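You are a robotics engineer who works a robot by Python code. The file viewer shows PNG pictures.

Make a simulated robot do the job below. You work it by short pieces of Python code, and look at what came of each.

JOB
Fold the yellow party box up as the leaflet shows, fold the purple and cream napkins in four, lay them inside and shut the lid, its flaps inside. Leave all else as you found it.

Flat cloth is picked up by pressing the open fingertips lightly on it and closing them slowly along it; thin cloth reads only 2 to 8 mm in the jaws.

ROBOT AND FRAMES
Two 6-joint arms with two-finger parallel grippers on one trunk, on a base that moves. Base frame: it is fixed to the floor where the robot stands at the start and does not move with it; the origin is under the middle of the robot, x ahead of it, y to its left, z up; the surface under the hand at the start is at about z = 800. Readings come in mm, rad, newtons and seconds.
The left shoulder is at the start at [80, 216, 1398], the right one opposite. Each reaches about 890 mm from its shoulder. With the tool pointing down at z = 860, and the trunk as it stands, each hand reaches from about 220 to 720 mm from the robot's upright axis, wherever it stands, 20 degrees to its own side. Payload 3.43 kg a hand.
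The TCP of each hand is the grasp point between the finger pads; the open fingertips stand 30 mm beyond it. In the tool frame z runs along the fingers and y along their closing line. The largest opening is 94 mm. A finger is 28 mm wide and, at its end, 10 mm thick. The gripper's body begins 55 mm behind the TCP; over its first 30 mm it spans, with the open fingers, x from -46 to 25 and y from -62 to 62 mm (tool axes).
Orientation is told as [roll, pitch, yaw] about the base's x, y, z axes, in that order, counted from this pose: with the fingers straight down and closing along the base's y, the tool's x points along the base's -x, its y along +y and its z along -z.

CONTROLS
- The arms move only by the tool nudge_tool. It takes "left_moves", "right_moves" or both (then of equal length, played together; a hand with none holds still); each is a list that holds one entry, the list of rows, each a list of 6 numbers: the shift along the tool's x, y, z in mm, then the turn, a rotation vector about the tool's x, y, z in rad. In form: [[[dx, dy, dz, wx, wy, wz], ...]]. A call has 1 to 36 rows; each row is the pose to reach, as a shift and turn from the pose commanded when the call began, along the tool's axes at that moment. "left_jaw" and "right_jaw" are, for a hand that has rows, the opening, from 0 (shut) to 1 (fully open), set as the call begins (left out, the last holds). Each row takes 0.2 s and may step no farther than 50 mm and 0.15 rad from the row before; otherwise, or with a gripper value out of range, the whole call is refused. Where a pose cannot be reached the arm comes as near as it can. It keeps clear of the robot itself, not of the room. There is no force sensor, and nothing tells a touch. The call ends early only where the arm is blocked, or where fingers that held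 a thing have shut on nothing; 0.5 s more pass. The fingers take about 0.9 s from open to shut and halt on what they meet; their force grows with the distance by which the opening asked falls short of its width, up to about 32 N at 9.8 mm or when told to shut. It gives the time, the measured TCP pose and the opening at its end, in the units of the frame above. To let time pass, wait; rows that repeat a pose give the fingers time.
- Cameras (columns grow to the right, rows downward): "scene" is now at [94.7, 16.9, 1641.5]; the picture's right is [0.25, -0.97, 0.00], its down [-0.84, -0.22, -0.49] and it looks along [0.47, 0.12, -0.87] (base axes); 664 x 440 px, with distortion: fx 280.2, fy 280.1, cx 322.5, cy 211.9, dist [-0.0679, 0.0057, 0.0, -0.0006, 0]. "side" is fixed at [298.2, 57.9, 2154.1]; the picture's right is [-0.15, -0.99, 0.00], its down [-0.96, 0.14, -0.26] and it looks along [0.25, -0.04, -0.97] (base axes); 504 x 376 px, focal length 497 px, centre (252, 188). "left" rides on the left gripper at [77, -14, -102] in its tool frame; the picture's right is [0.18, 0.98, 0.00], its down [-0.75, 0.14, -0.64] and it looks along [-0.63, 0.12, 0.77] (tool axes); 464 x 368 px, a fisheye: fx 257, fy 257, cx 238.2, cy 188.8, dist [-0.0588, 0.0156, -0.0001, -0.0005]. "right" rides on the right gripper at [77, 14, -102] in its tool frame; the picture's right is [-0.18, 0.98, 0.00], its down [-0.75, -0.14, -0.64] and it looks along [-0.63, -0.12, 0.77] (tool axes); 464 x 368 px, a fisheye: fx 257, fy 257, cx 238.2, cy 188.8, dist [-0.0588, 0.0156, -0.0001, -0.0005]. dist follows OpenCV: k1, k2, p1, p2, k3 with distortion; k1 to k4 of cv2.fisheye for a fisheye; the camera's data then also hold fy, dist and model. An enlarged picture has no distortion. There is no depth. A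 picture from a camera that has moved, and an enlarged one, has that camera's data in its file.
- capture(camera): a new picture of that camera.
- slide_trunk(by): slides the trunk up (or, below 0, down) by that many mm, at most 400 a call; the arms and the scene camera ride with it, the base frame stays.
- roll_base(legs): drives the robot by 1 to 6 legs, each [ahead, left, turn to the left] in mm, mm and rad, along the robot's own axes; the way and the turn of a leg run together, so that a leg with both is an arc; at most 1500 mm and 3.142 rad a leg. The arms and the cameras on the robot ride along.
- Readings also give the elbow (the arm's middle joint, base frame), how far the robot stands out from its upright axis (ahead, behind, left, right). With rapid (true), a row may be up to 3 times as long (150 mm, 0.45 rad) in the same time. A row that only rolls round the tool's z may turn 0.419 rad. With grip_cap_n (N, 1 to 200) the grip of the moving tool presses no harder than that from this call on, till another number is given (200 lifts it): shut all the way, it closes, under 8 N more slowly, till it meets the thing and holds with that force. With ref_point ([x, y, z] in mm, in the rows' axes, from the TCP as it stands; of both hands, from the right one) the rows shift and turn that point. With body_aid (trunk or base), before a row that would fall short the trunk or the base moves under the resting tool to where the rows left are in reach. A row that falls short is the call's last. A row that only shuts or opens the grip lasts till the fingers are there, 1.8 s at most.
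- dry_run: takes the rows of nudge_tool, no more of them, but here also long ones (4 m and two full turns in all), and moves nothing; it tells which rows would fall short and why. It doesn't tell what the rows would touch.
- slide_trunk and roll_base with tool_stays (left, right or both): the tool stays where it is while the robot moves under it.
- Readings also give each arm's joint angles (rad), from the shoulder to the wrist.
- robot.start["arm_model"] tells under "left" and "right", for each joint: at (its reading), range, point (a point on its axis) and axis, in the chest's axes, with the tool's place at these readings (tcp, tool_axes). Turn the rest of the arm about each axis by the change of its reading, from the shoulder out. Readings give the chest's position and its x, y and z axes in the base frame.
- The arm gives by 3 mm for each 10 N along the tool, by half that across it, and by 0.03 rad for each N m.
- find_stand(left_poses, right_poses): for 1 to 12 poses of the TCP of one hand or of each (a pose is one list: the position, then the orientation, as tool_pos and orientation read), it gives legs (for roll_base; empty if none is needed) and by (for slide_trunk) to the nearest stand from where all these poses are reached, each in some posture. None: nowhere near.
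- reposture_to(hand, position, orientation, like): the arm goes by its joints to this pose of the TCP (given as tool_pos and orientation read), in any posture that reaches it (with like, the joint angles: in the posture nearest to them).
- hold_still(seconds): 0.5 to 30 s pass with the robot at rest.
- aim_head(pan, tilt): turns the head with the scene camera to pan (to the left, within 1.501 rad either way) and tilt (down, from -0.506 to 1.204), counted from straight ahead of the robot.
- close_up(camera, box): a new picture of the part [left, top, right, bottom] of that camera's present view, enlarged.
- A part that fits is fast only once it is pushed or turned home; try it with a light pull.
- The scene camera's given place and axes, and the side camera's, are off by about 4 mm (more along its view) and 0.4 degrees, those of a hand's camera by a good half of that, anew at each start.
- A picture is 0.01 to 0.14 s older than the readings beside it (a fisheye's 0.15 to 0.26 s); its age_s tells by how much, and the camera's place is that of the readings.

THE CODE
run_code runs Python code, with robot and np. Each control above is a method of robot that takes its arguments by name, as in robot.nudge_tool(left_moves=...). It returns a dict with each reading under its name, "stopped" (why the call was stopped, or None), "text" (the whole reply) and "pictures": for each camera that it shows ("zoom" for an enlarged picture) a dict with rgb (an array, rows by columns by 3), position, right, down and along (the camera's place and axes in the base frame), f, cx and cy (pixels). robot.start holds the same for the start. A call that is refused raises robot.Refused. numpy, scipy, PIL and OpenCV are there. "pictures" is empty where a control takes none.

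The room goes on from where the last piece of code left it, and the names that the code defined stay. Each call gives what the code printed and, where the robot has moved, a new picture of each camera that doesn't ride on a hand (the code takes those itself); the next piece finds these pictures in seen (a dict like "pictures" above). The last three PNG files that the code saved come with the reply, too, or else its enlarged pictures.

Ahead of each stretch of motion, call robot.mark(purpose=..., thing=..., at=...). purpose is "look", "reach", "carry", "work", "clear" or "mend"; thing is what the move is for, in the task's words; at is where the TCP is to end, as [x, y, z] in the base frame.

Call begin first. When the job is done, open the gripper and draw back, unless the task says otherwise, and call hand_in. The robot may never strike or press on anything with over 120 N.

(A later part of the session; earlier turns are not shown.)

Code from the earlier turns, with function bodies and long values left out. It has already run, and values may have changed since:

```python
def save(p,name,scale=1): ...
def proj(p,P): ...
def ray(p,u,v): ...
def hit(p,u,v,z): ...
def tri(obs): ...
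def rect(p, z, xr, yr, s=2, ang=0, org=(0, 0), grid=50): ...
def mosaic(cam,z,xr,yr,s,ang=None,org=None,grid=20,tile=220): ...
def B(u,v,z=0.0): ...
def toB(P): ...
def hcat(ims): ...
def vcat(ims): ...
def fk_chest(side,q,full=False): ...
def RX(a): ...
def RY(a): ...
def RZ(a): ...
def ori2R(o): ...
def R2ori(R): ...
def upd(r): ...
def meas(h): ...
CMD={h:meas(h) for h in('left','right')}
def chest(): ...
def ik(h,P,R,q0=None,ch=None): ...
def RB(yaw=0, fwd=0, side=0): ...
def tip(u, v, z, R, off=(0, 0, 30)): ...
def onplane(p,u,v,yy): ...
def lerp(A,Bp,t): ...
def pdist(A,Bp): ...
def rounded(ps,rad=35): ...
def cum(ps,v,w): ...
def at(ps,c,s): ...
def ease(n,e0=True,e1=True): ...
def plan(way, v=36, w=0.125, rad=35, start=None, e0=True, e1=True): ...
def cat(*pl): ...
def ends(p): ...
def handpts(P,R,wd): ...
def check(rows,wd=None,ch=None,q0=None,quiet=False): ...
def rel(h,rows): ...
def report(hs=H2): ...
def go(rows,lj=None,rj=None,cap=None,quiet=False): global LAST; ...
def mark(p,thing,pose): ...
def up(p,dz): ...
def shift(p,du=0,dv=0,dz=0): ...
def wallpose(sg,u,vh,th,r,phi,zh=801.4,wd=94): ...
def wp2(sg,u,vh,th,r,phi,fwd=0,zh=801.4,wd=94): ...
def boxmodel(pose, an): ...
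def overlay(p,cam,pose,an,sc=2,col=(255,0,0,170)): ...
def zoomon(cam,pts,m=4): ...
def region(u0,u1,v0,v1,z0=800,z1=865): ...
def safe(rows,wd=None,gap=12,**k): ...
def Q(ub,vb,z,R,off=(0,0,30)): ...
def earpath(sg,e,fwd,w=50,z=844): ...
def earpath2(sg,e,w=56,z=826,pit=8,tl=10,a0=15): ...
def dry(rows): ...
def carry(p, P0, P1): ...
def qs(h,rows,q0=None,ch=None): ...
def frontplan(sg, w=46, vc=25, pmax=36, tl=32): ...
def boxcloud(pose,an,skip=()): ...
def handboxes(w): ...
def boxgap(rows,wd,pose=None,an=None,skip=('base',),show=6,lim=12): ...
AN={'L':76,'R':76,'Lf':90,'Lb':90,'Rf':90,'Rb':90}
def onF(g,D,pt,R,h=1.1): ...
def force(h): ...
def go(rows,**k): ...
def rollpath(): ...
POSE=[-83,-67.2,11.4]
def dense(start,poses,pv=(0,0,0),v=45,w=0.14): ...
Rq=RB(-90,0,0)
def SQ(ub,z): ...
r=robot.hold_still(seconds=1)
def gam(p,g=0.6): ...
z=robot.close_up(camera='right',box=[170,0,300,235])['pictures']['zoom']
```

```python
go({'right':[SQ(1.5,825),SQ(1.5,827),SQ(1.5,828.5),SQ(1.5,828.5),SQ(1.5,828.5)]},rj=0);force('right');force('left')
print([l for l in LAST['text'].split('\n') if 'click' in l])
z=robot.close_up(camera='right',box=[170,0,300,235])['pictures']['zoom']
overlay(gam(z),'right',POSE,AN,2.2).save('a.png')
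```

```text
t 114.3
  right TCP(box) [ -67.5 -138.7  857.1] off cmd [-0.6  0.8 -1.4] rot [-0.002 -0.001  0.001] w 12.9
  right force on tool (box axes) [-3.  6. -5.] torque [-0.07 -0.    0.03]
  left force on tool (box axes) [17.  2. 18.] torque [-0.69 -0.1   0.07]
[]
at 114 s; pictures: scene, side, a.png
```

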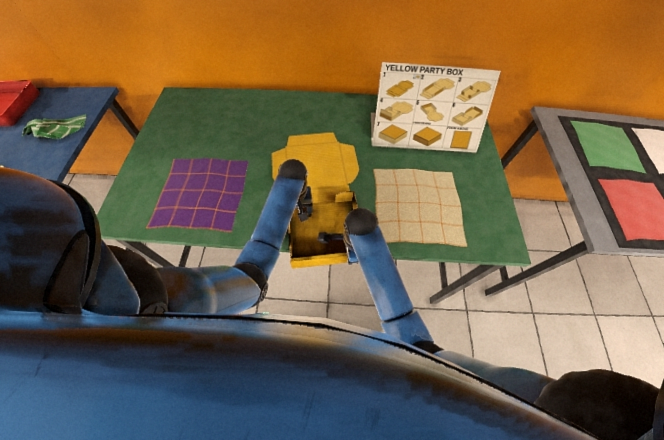

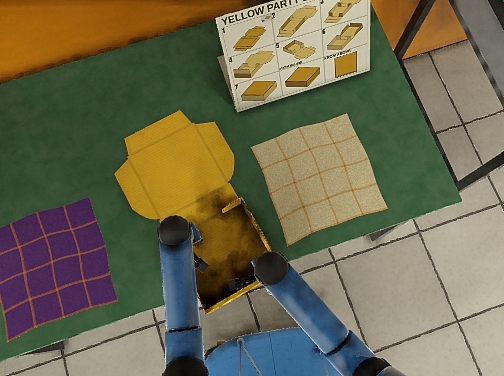

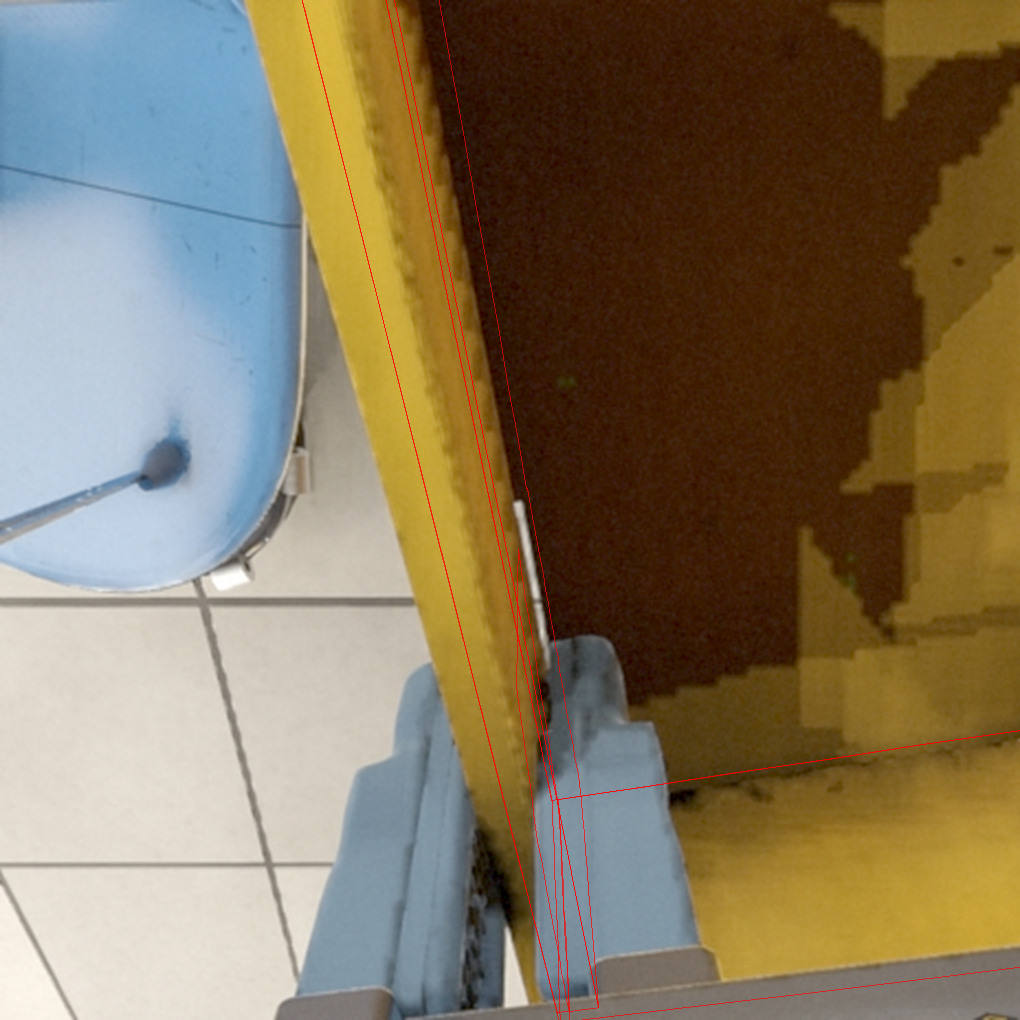

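```python
go({'right':[SQ(1.5,827),SQ(1.5,825),SQ(1.5,822),SQ(1.5,819),SQ(1.5,816),SQ(1.5,814),SQ(1.5,814)]},rj=0,cap=15);force('right');force('left')
print([l for l in LAST['text'].split('\n') if 'click' in l])
z=robot.close_up(camera='right',box=[170,0,300,235])['pictures']['zoom']
overlay(gam(z),'right',POSE,AN,2.2).save('a.png')
save(gam(zoomon('scene',region(-120,-70,0,60,800,870)),0.7),'b.png',2)
```

```text
t 116.1
  right TCP(box) [ -67.2 -138.7  853.4] off cmd [-0.3  0.7  9.4] rot [ 0.002 -0.005  0.003] w 13.5
  right force on tool (box axes) [-1.  5. 31.] torque [ 0.   -0.17  0.1 ]
  left force on tool (box axes) [16.  1. 18.] torque [-0.69 -0.37  0.13]
[]
at 116 s; pictures: scene, side, a.png, b.png
```

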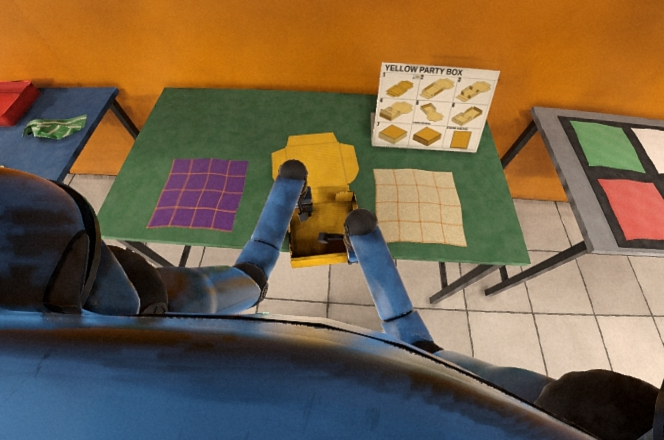

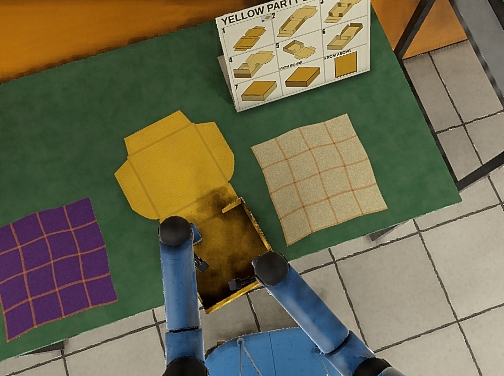

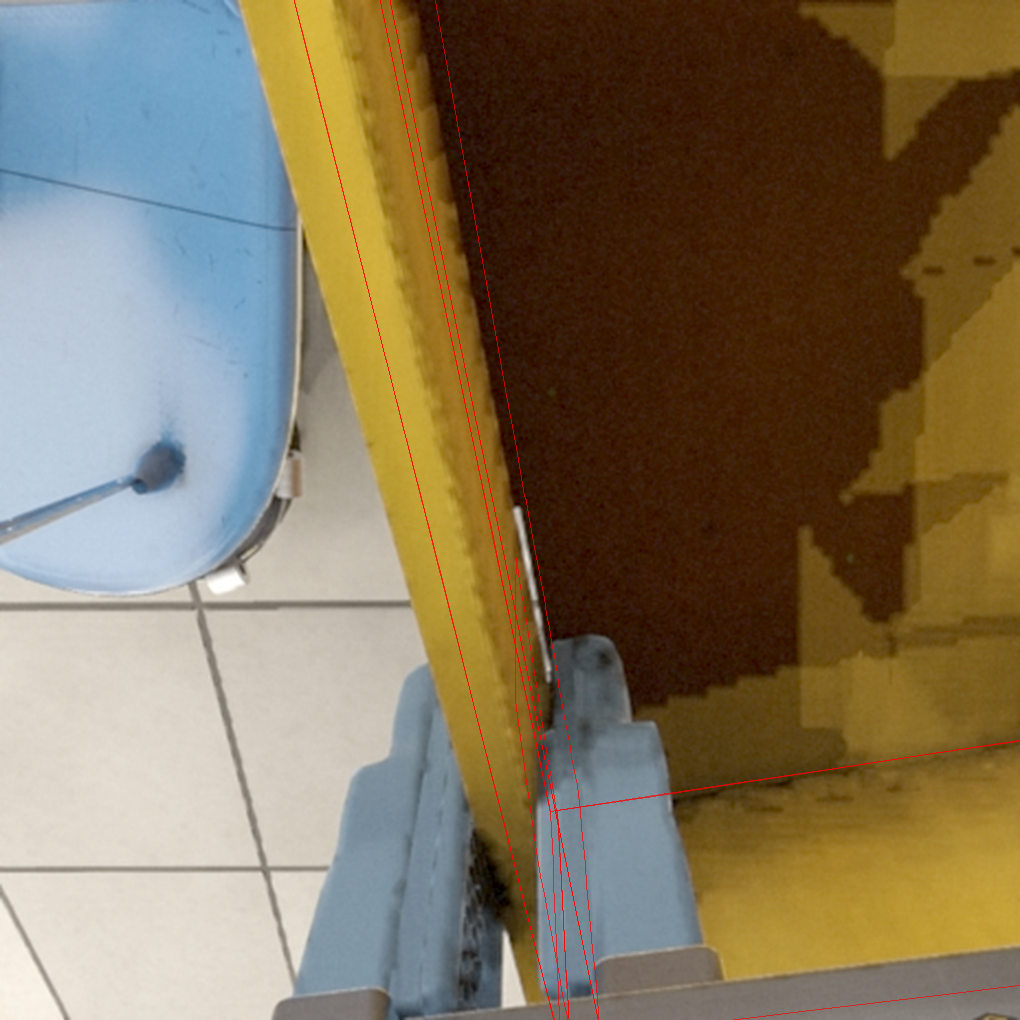

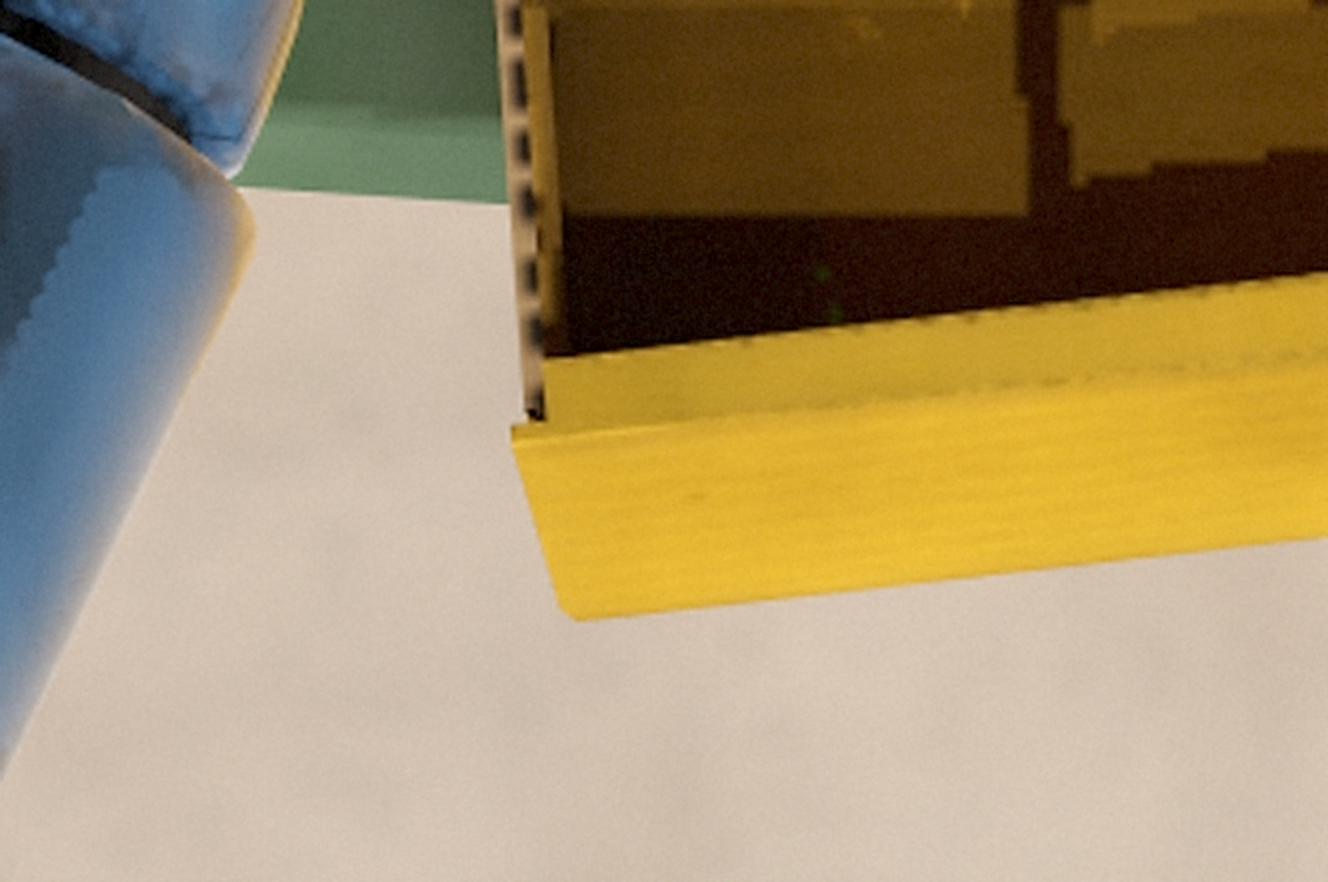

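```python
go({'right':[SQ(1.5,816),SQ(1.5,820),SQ(1.5,823),SQ(1.5,824)]},rj=36,cap=200);force('right')
z=robot.close_up(camera='right',box=[170,0,300,235])['pictures']['zoom']
overlay(gam(z),'right',POSE,AN,2.2).save('a.png')
z=gam(zoomon('side',region(-120,-20,-180,60,800,870)));save(z,'b.png',2)
```

```text
t 117.3
  right TCP(box) [ -66.6 -139.1  854.5] off cmd [0.3 0.3 0.5] rot [ 0.002 -0.005 -0.001] w 36.7
  right force on tool (box axes) [2. 2. 2.] torque [-0.   -0.17 -0.04]
at 117 s; pictures: scene, side, a.png, b.png
```

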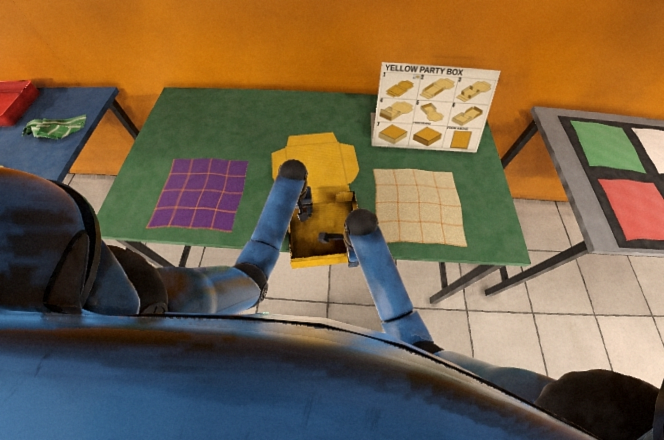

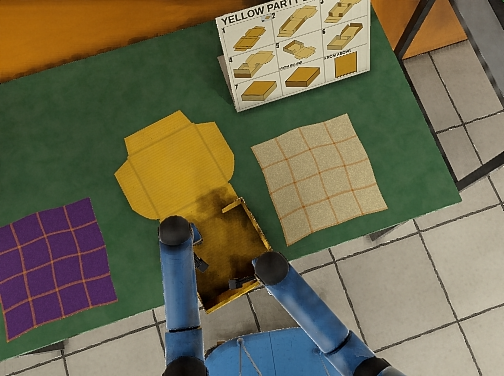

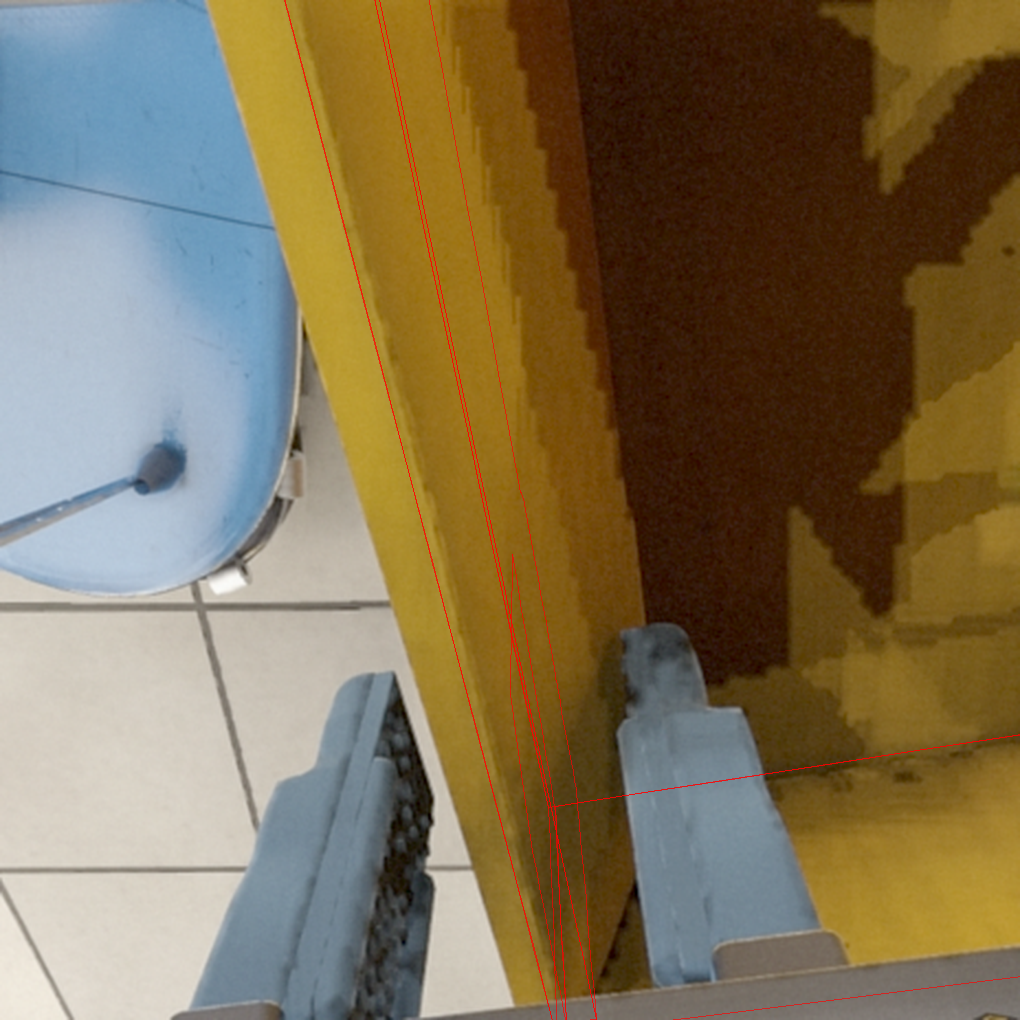

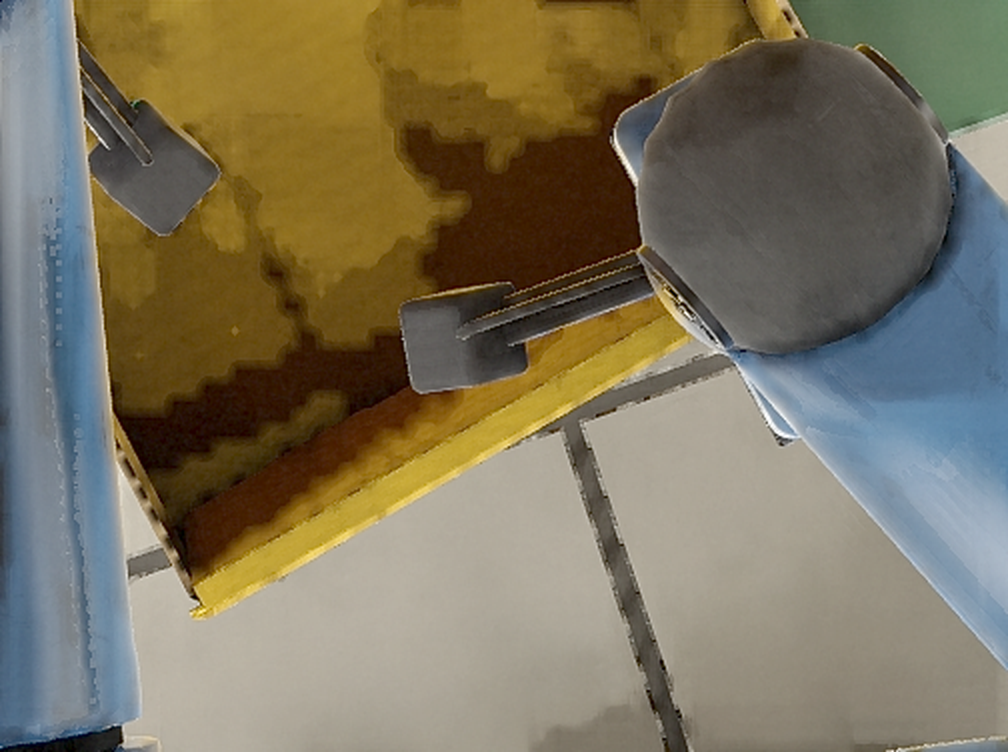

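```python
mark('mend','yellow party box, tabs into slots',SQ(1.5,826))
go({'right':[SQ(1.5,824),SQ(1.5,824),SQ(1.5,824.5),SQ(1.5,825.5),SQ(1.5,826.5),SQ(1.5,826.5)]},rj=0);force('right')
z=robot.close_up(camera='right',box=[170,0,300,235])['pictures']['zoom']
overlay(gam(z),'right',POSE,AN,2.2).save('a.png')
P0=list(POSE);P1=[-32,-5,2.5]
cl=CMD['left'];cr=CMD['right']
POSE=P1;RP=RB(-90,0,-12);press=Q(11.5,62,866.5,RP,(14,0,30));POSE=P0
rel_=[shift(cl,0,2,3),shift(cl,0,6,10),shift(cl,0,10,28),shift(cl,0,12,55),shift(cl,0,14,84)]
p0={'left':rel_}
p1=plan({'left':[shift(up(press,45),40,45,0),up(press,14)],'right':[carry(up(cr,-1),P0,P1)]},v=25,start=ends(p0),e0=False)
rows=cat(p0,p1)
safe(rows,{'left':40,'right':13});dry(rows)
```

```text
t 119.9
  right TCP(box) [ -67.1 -139.   856.6] off cmd [-0.2  0.4  0.1] rot [-0.001  0.002  0.001] w 12.5
  right force on tool (box axes) [-1.  3.  0.] torque [-0.    0.07  0.03]
rows 22 hand gap 2@20 arm gap 65@21 {'right': ('err 0.0 margin 0.25 dq 0.02 zmin 826', [-0.68, 0.25, 0.0, 1.45, 0.0, -1.7, 2.04]), 'left': ('err 0.0 margin 0.03 dq 0.13 zmin 800', [0.06, -0.07, 0.0, 2.01, 0.22, -1.9, -1.35])}
Traceback (most recent call last):
  File "code76", line 13, in <module>
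    safe(rows,{'left':40,'right':13});dry(rows)
    ~~~~^^^^^^^^^^^^^^^^^^^^^^^^^^^^^
  File "code24", line 8, in safe
    assert float(re.search(r'hand gap (-?\d+)',s).group(1))>=gap,'hands close'
           ^^^^^^^^^^^^^^^^^^^^^^^^^^^^^^^^^^^^^^^^^^^^^^^^^^^^^
AssertionError: hands close
at 120 s; pictures: scene, side, a.png
```

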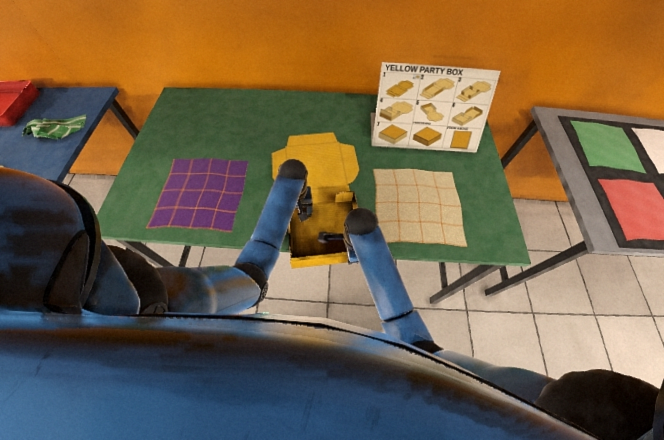

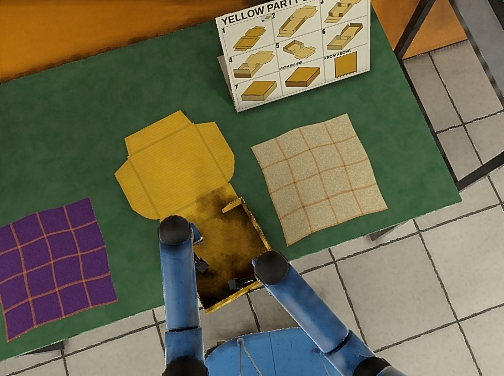

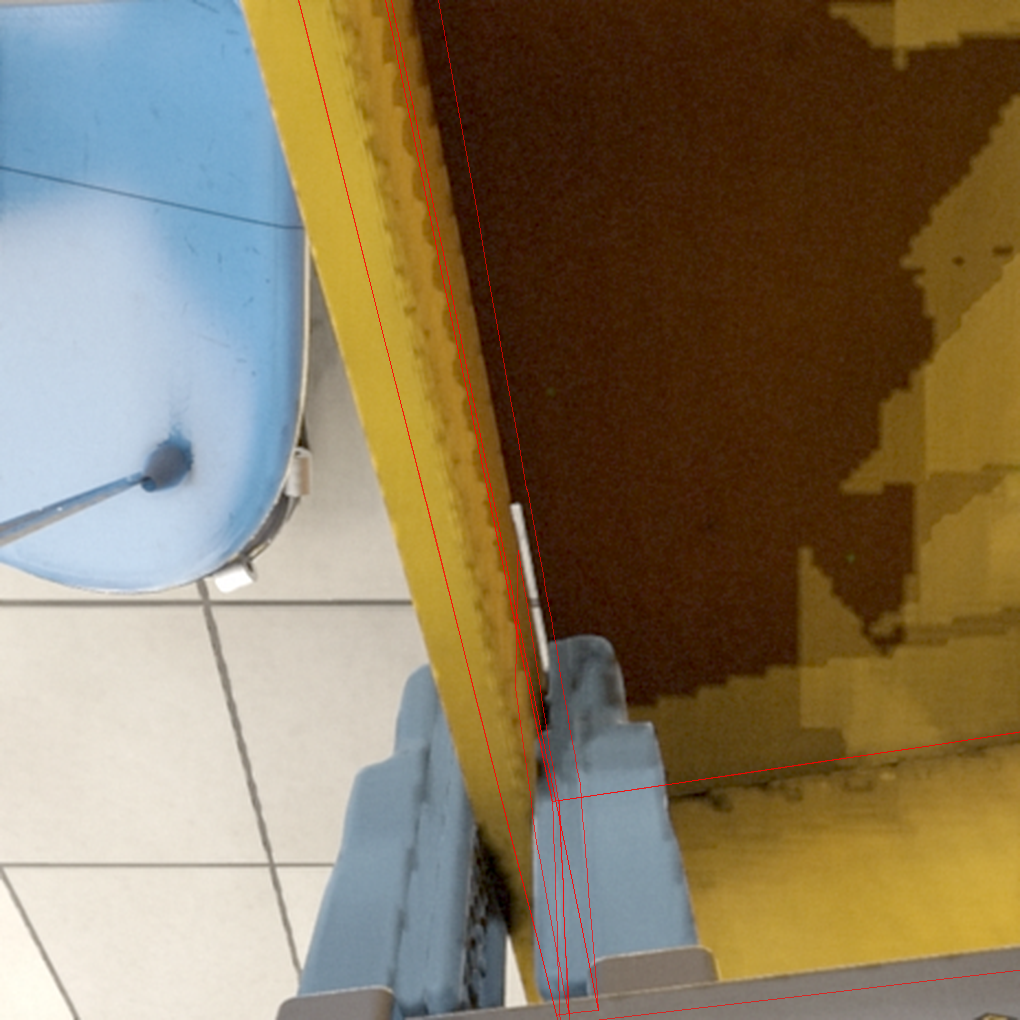

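```python
POSE=P1;RP=RB(-90,3,-14);press=Q(11.5,92,866.5,RP,(14,0,30));POSE=P0
p1=plan({'left':[shift(up(press,40),40,35,0),up(press,14)],'right':[carry(up(cr,-1),P0,P1)]},v=25,start=ends(p0),e0=False)
rows=cat(p0,p1)
safe(rows,{'left':40,'right':13})
if dry(rows):
    mark('clear','yellow party box, left wall',rel_[-1])
    go(p0,lj=80,quiet=True)
    mark('carry','yellow party box, onto the table',p1['right'][-1])
    go(p1,lj=0,rj=0);POSE=P1;force('right')
    AN.update(L=86,R=86,F=88,F2=88,F3=94)
    overlay(zoomon('side',region(-60,540,-180,180)),'side',POSE,AN).save('c.png')
    overlay(gam(robot.capture(camera='left')['pictures']['left']),'left',POSE,AN,2.2).save('a.png')
    z=robot.close_up(camera='right',box=[170,0,300,235])['pictures']['zoom']
    overlay(gam(z),'right',POSE,AN,2.2).save('b.png')
```

```text
rows 22 hand gap 28@21 arm gap 67@0 {'right': ('err 0.0 margin 0.25 dq 0.02 zmin 826', [-0.68, 0.25, 0.0, 1.45, 0.0, -1.7, 2.04]), 'left': ('err 0.0 margin 0.08 dq 0.13 zmin 800', [0.18, -0.11, 0.0, 2.04, 0.25, -1.86, -1.45])}
dry: every row is in reach
t 126.3
  left TCP(box) [-26.1  80.8 913.1] off cmd [-0.3 -0.2  0.1] rot [0.001 0.001 0.002] w 0.0
  right TCP(box) [-27.3 -79.2 856.2] off cmd [-0.1 -0.3  0.7] rot [-0.002 -0.    -0.001] w 12.5
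  right force on tool (box axes) [-1. -2.  2.] torque [-0.07  0.   -0.03]
at 126 s; pictures: scene, side, c.png, a.png, b.png
```

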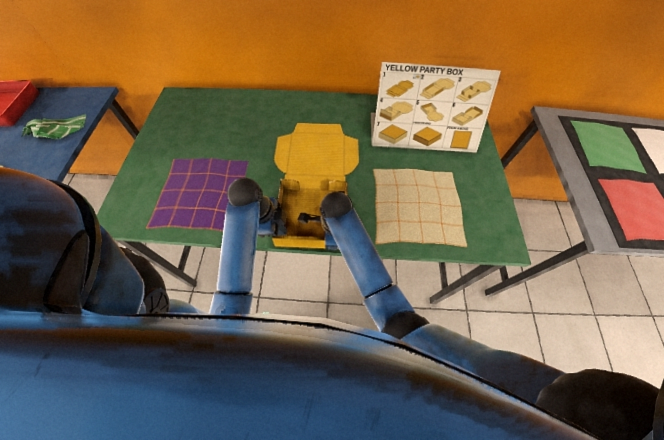

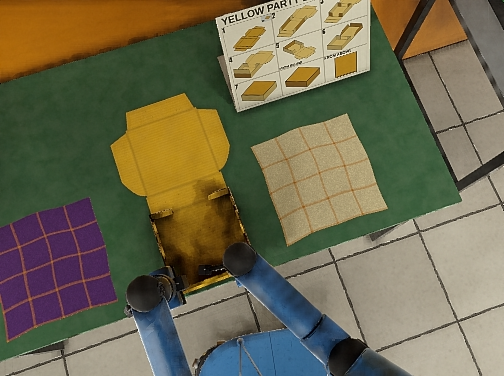

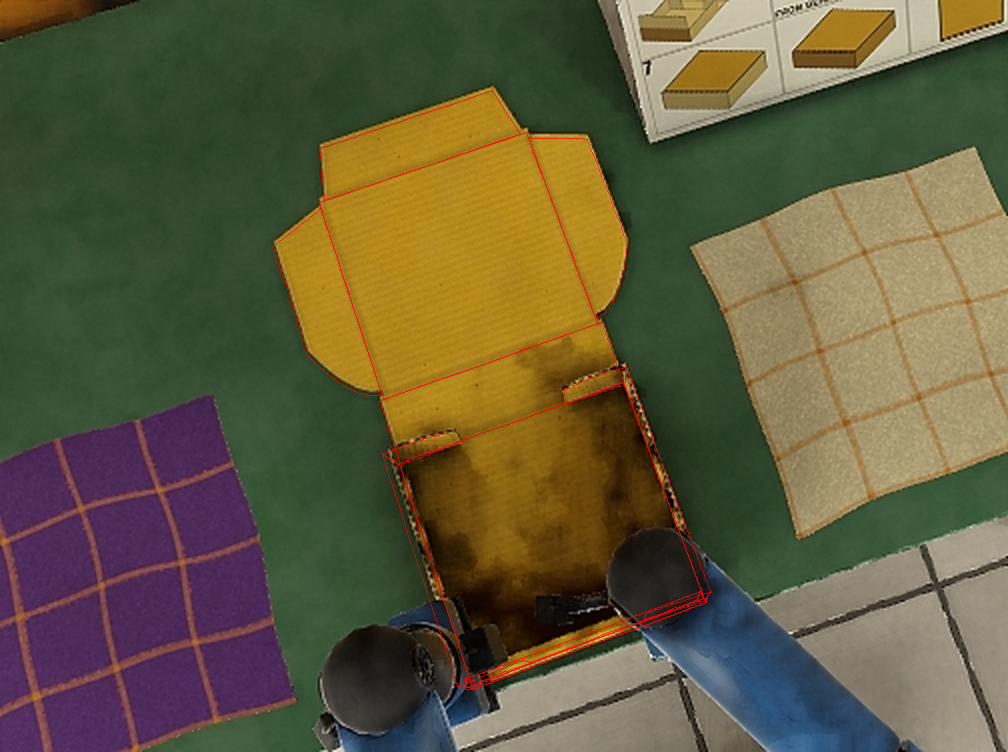

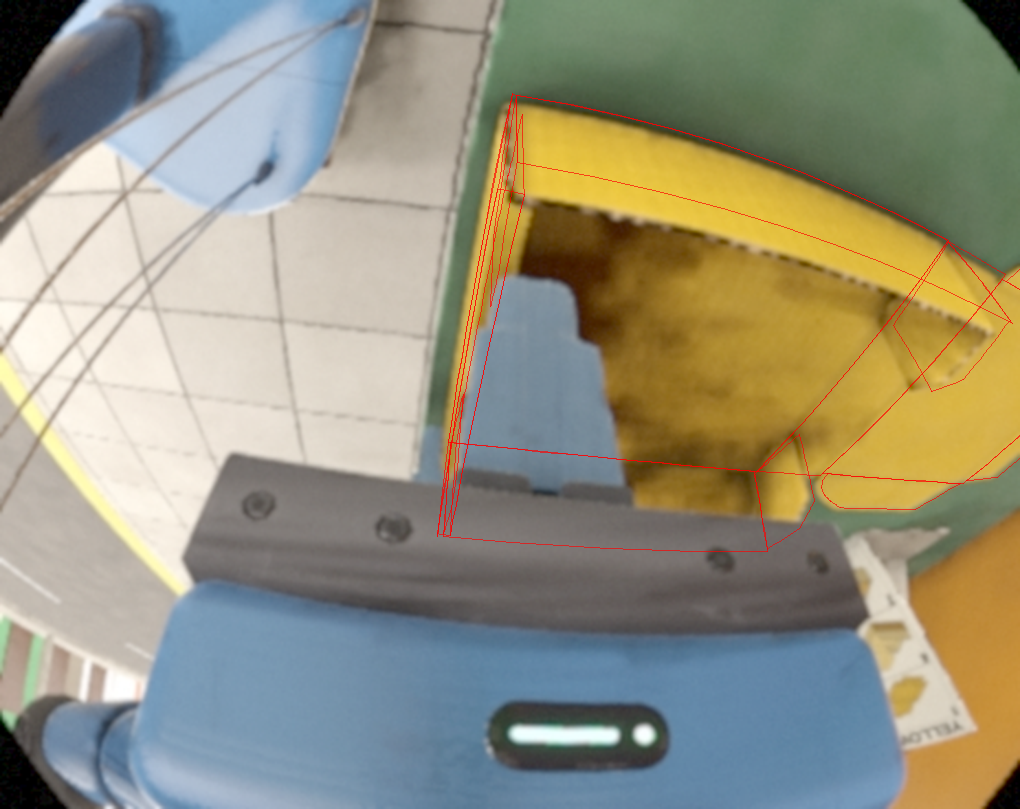

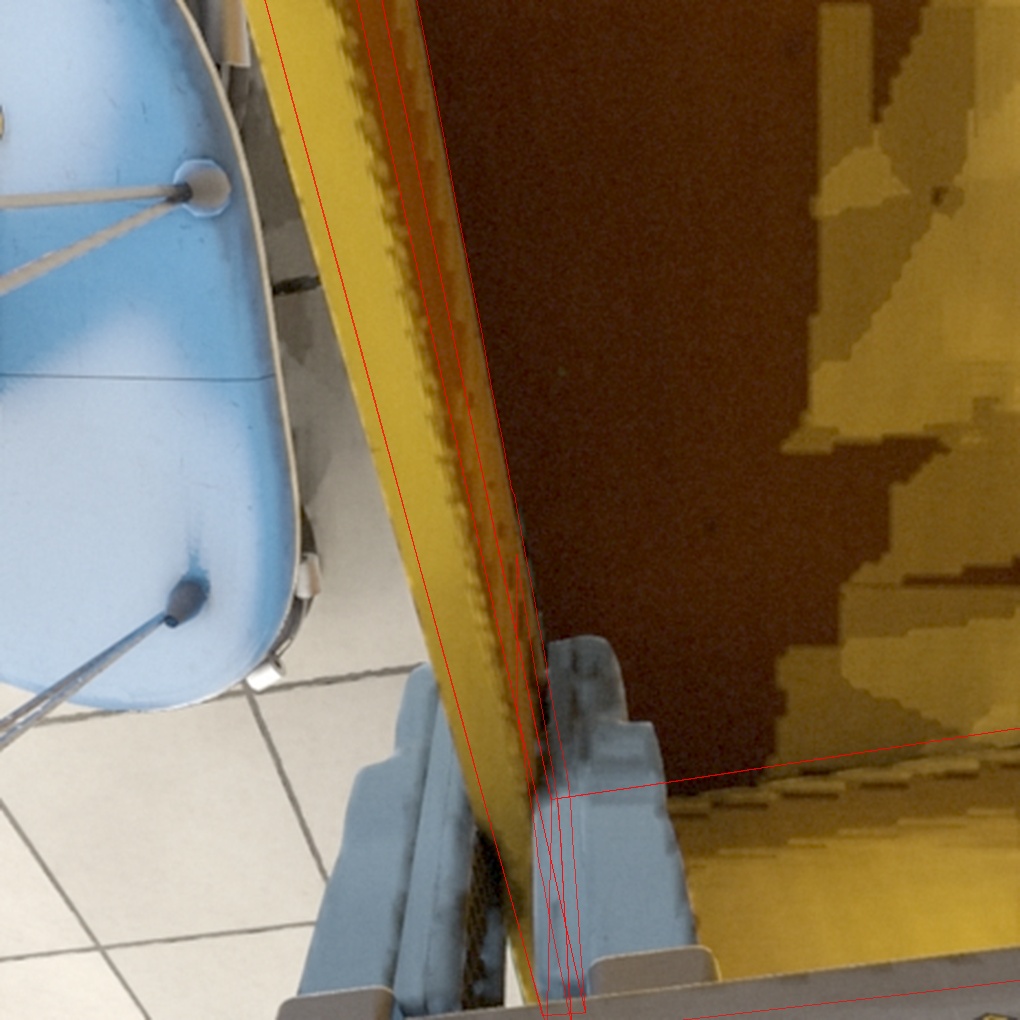

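```python
POSE=[-31.5,-6,2.5]
press=Q(8.5,92,866.5,RP,(14,0,30));cr=CMD['right']
mark('work','yellow party box, tabs into slots',up(press,-9))
go({'left':[up(press,8),up(press,4),up(press,2),up(press,0)],'right':[cr]*4},lj=0,rj=0,cap=14);force('left')
def tipz(h,pt):m=meas(h);return toB(m[0]+m[1]@np.array(pt,float)).round(1)
print(tipz('left',(14,0,30)))
go({'left':[up(press,d) for d in(-2.5,-5,-7.5,-10,-10,-10)]});force('left');report(['right']);print(tipz('left',(14,0,30)))
print([l for l in LAST['text'].split('\n') if 'click' in l or 'sound' in l or 'hear' in l])
z=robot.close_up(camera='left',box=[190,30,280,160])['pictures']['zoom'];save(gam(z,.8),'a.png',2)
z=robot.close_up(camera='right',box=[170,0,300,235])['pictures']['zoom']
overlay(gam(z),'right',POSE,AN,2.2).save('b.png')
```

```text
t 127.4
  left TCP(box) [-28.6  79.7 900.5] off cmd [-0.3 -0.2  1.5] rot [0.001 0.001 0.002] w 0.0
  right TCP(box) [-27.5 -79.2 855.4] off cmd [-0.2 -0.4 -0.1] rot [-0.007 -0.001 -0.001] w 12.9
  left force on tool (box axes) [-2. -2.  6.] torque [0.04 0.01 0.07]
[-27.3  86.2 868.1]
t 128.7
  left TCP(box) [-28.   79.6 898.1] off cmd [ 0.3 -0.3  9.1] rot [ 0.005 -0.006  0.003] w 0.0
  left force on tool (box axes) [ 4. -9. 33.] torque [ 0.11 -0.21  0.09]
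  right TCP(box) [-28.5 -79.4 855.1] off cmd [-1.2 -0.5 -0.4] rot [-0.004  0.001 -0.003] w 12.9
[-26.5  86.1 865.7]
[]
at 129 s; pictures: scene, side, a.png, b.png
```

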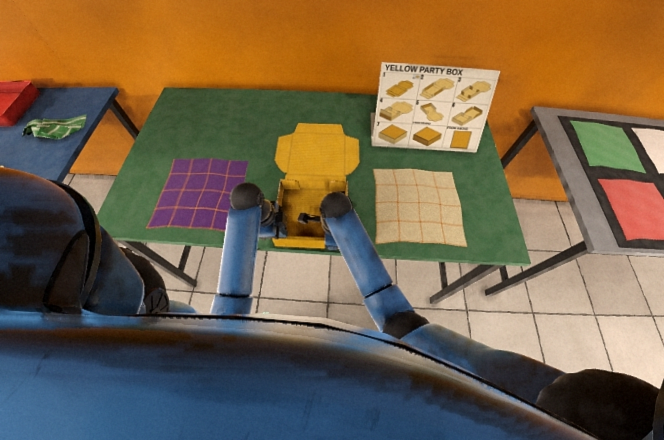

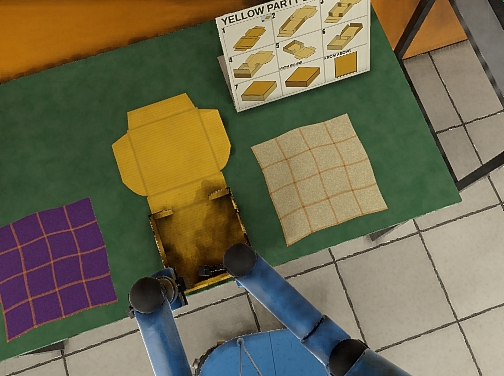

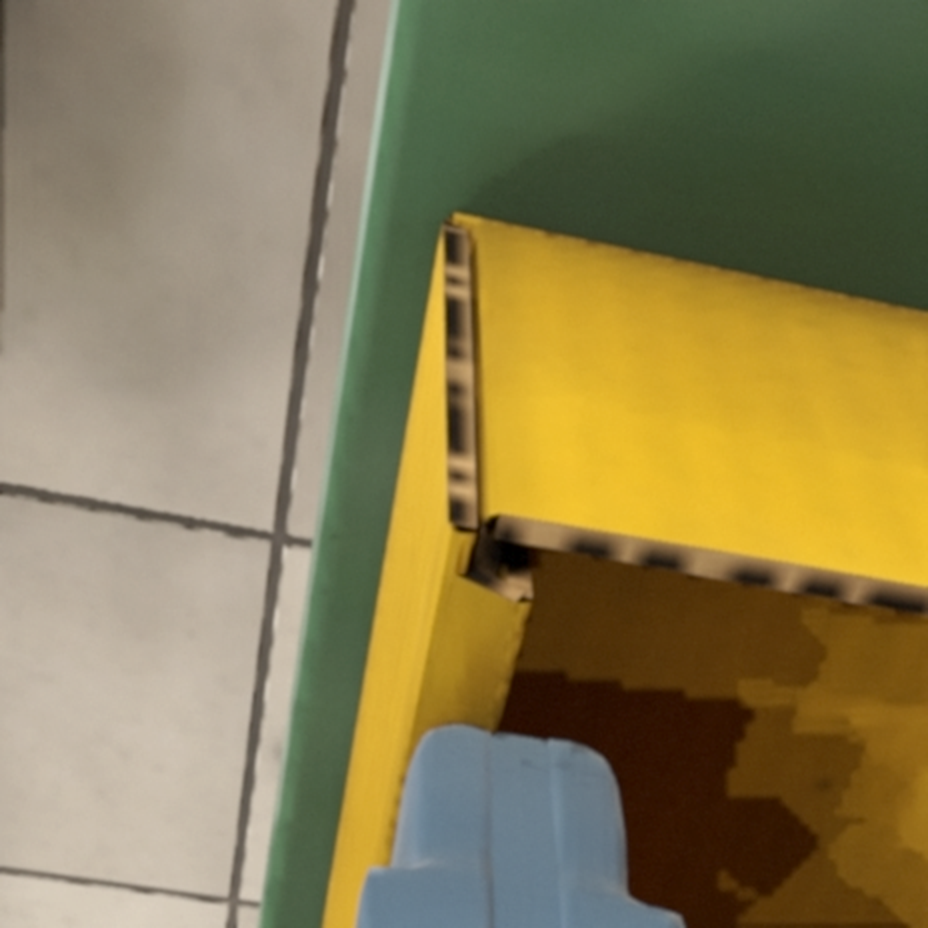

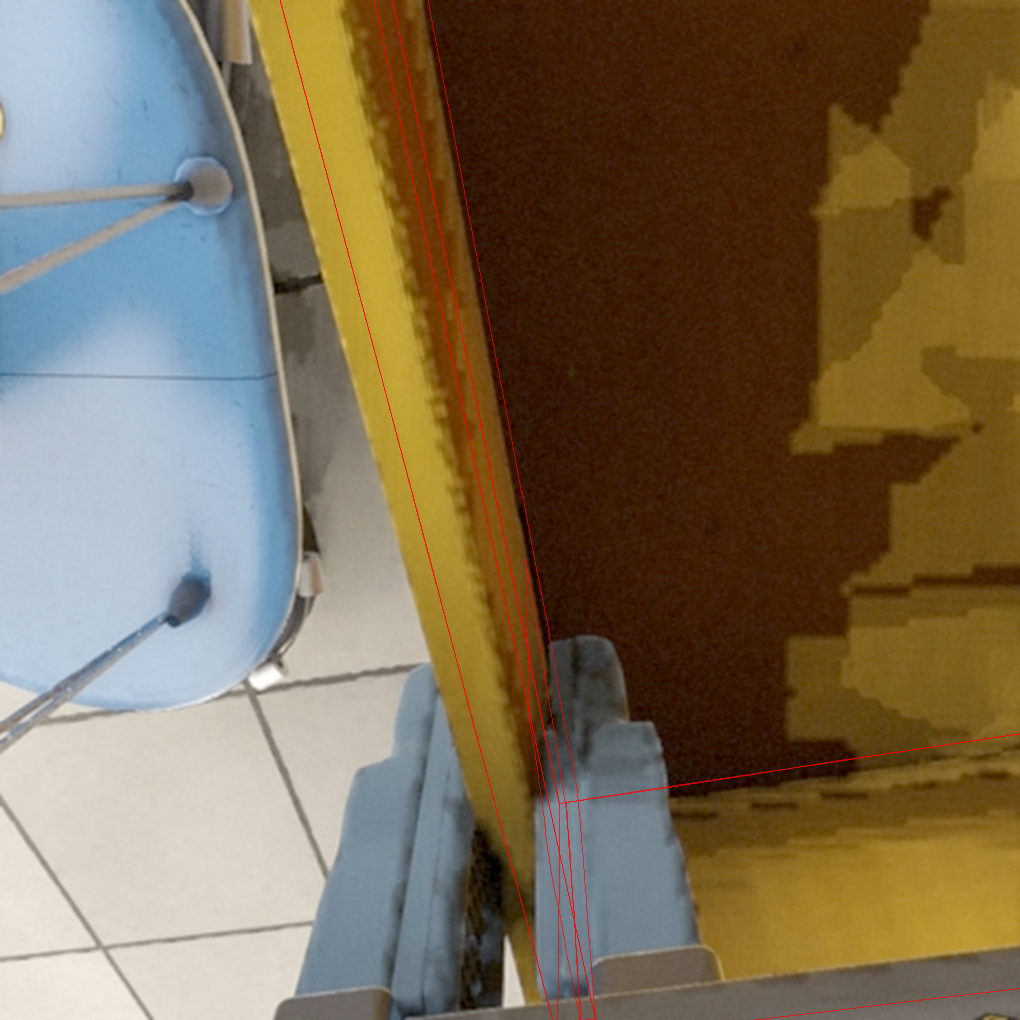

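```python
report(['left','right'])
import inspect
```

```text
left TCP(box) [-28.   79.6 898.1] off cmd [ 0.3 -0.3  9.1] rot [ 0.005 -0.006  0.003] w 0.0
  right TCP(box) [-28.5 -79.4 855.1] off cmd [-1.2 -0.5 -0.4] rot [-0.004  0.001 -0.003] w 12.9
at 129 s; pictures: none, as the robot has not moved
```

```python
z=zoomon('side',region(-80,120,-160,160,800,900));save(z,'a.png')
z2=zoomon('scene',region(-80,120,-160,160,800,900));save(z2,'b.png')
save(robot.capture(camera='right')['pictures']['right'],'c.png',2)
```

```text
at 129 s; pictures: a.png, b.png, c.png
```

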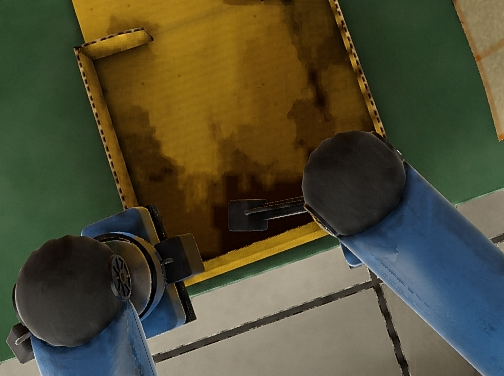

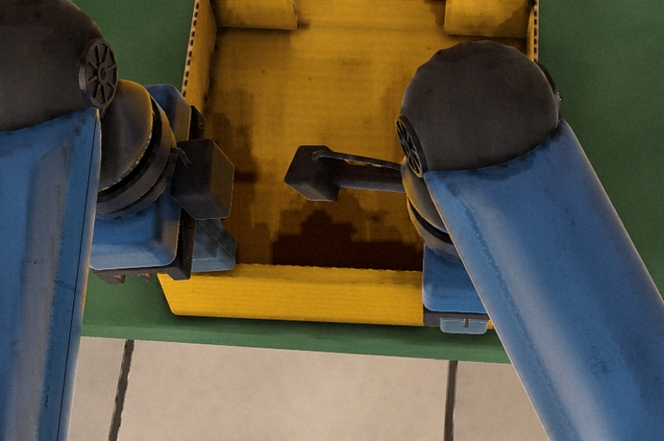

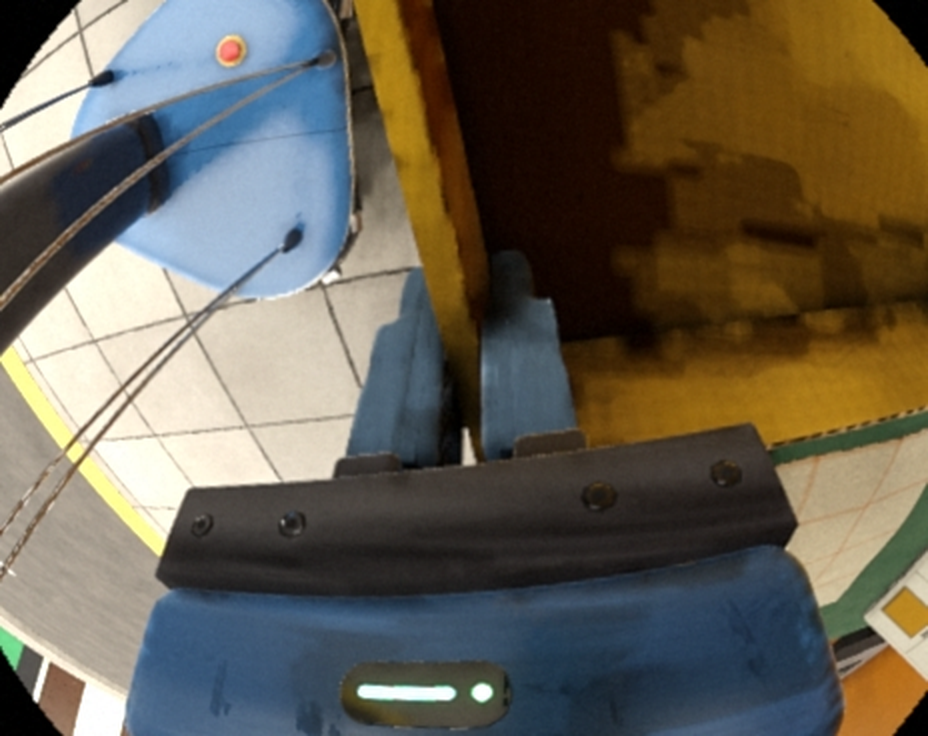

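```python
mark('work','inner wall of the box, tabs into the slots',CMD['right'])
go({'right':[CMD['right']]*2},rj=0,cap=200);report();force('left');force('right')
pr=robot.capture(camera='right')['pictures']['right'];pl=robot.capture(camera='left')['pictures']['left']
save(gam(pr),'c.png',2);save(gam(pl),'b.png',2)
```

```text
t 129.4
  right TCP(box) [-28.5 -79.4 855.3] off cmd [-1.2 -0.5 -0.2] rot [-0.005  0.001 -0.005] w 12.7
  left TCP(box) [-28.   79.7 898.1] off cmd [ 0.3 -0.2  9.1] rot [ 0.005 -0.006  0.003] w 0.0
  right TCP(box) [-28.5 -79.4 855.3] off cmd [-1.2 -0.5 -0.2] rot [-0.005  0.001 -0.005] w 12.7
  left force on tool (box axes) [ 4. -8. 33.] torque [ 0.11 -0.21  0.09]
  right force on tool (box axes) [-8. -3. -1.] torque [-0.17  0.07 -0.16]
at 129 s; pictures: scene, side, c.png, b.png
```

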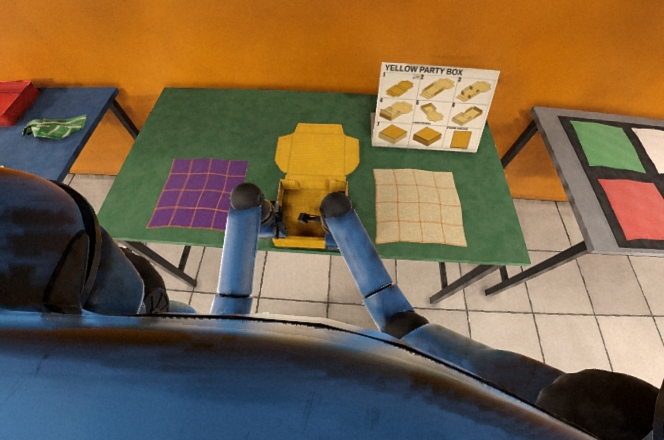

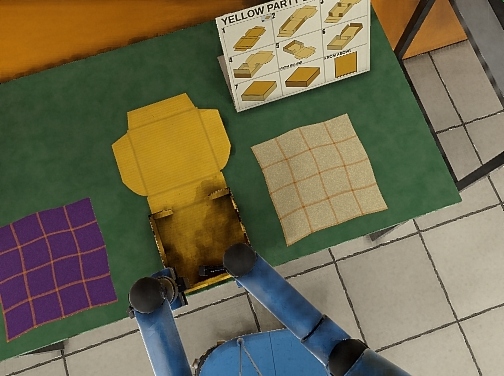

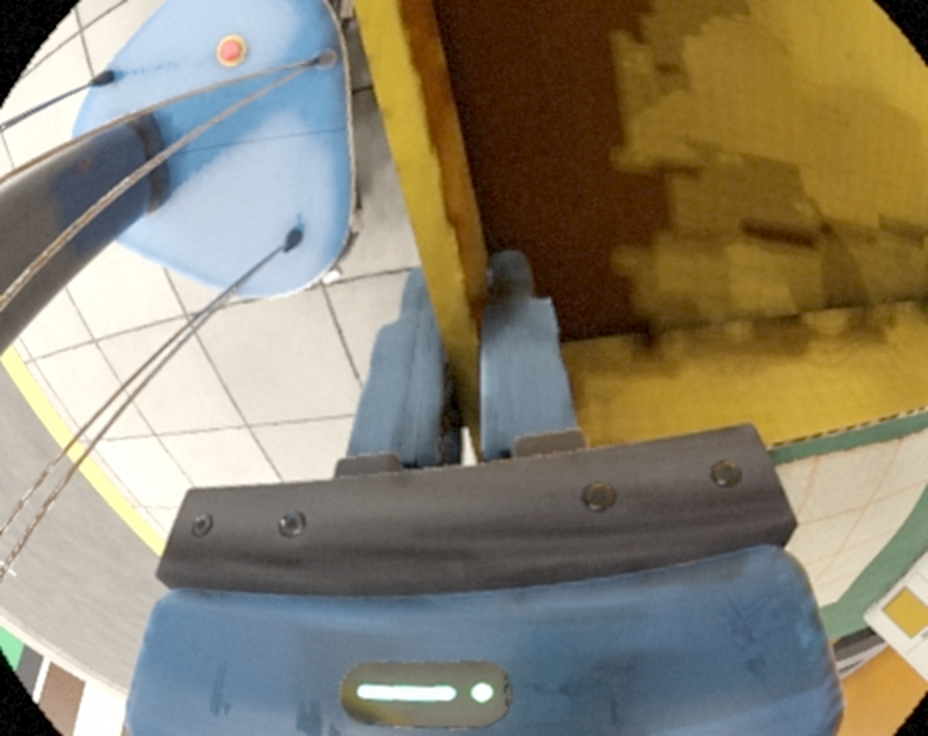

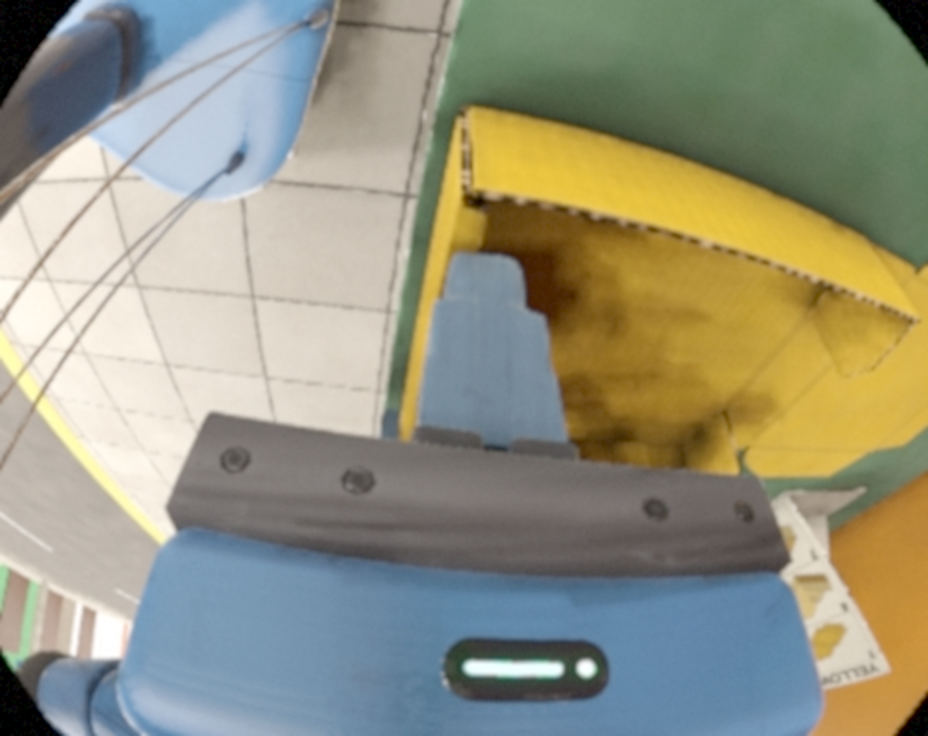

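```python
mark('clear','inner wall of the box',CMD['right'])
go({'right':[CMD['right']]*2},rj=36);report();force('left');force('right')
pr=robot.capture(camera='right')['pictures']['right'];pl=robot.capture(camera='left')['pictures']['left']
save(gam(pr),'c.png',2);save(gam(pl),'b.png',2)
save(gam(zoomon('side',region(-80,120,-160,160,800,900))),'a.png',1.5)
```

```text
t 131.2
  right TCP(box) [-27.5 -78.5 856.4] off cmd [-0.3  0.4  0.9] rot [ 0.    -0.002 -0.005] w 35.7
  left TCP(box) [-27.4  79.5 898. ] off cmd [ 0.9 -0.4  9. ] rot [ 0.005 -0.009  0.004] w 0.0
  right TCP(box) [-27.5 -78.5 856.4] off cmd [-0.3  0.4  0.9] rot [ 0.    -0.002 -0.005] w 35.7
  left force on tool (box axes) [  7. -10.  32.] torque [ 0.11 -0.34  0.13]
  right force on tool (box axes) [-2.  2.  3.] torque [-0.   -0.07 -0.16]
at 131 s; pictures: scene, side, c.png, b.png, a.png
```

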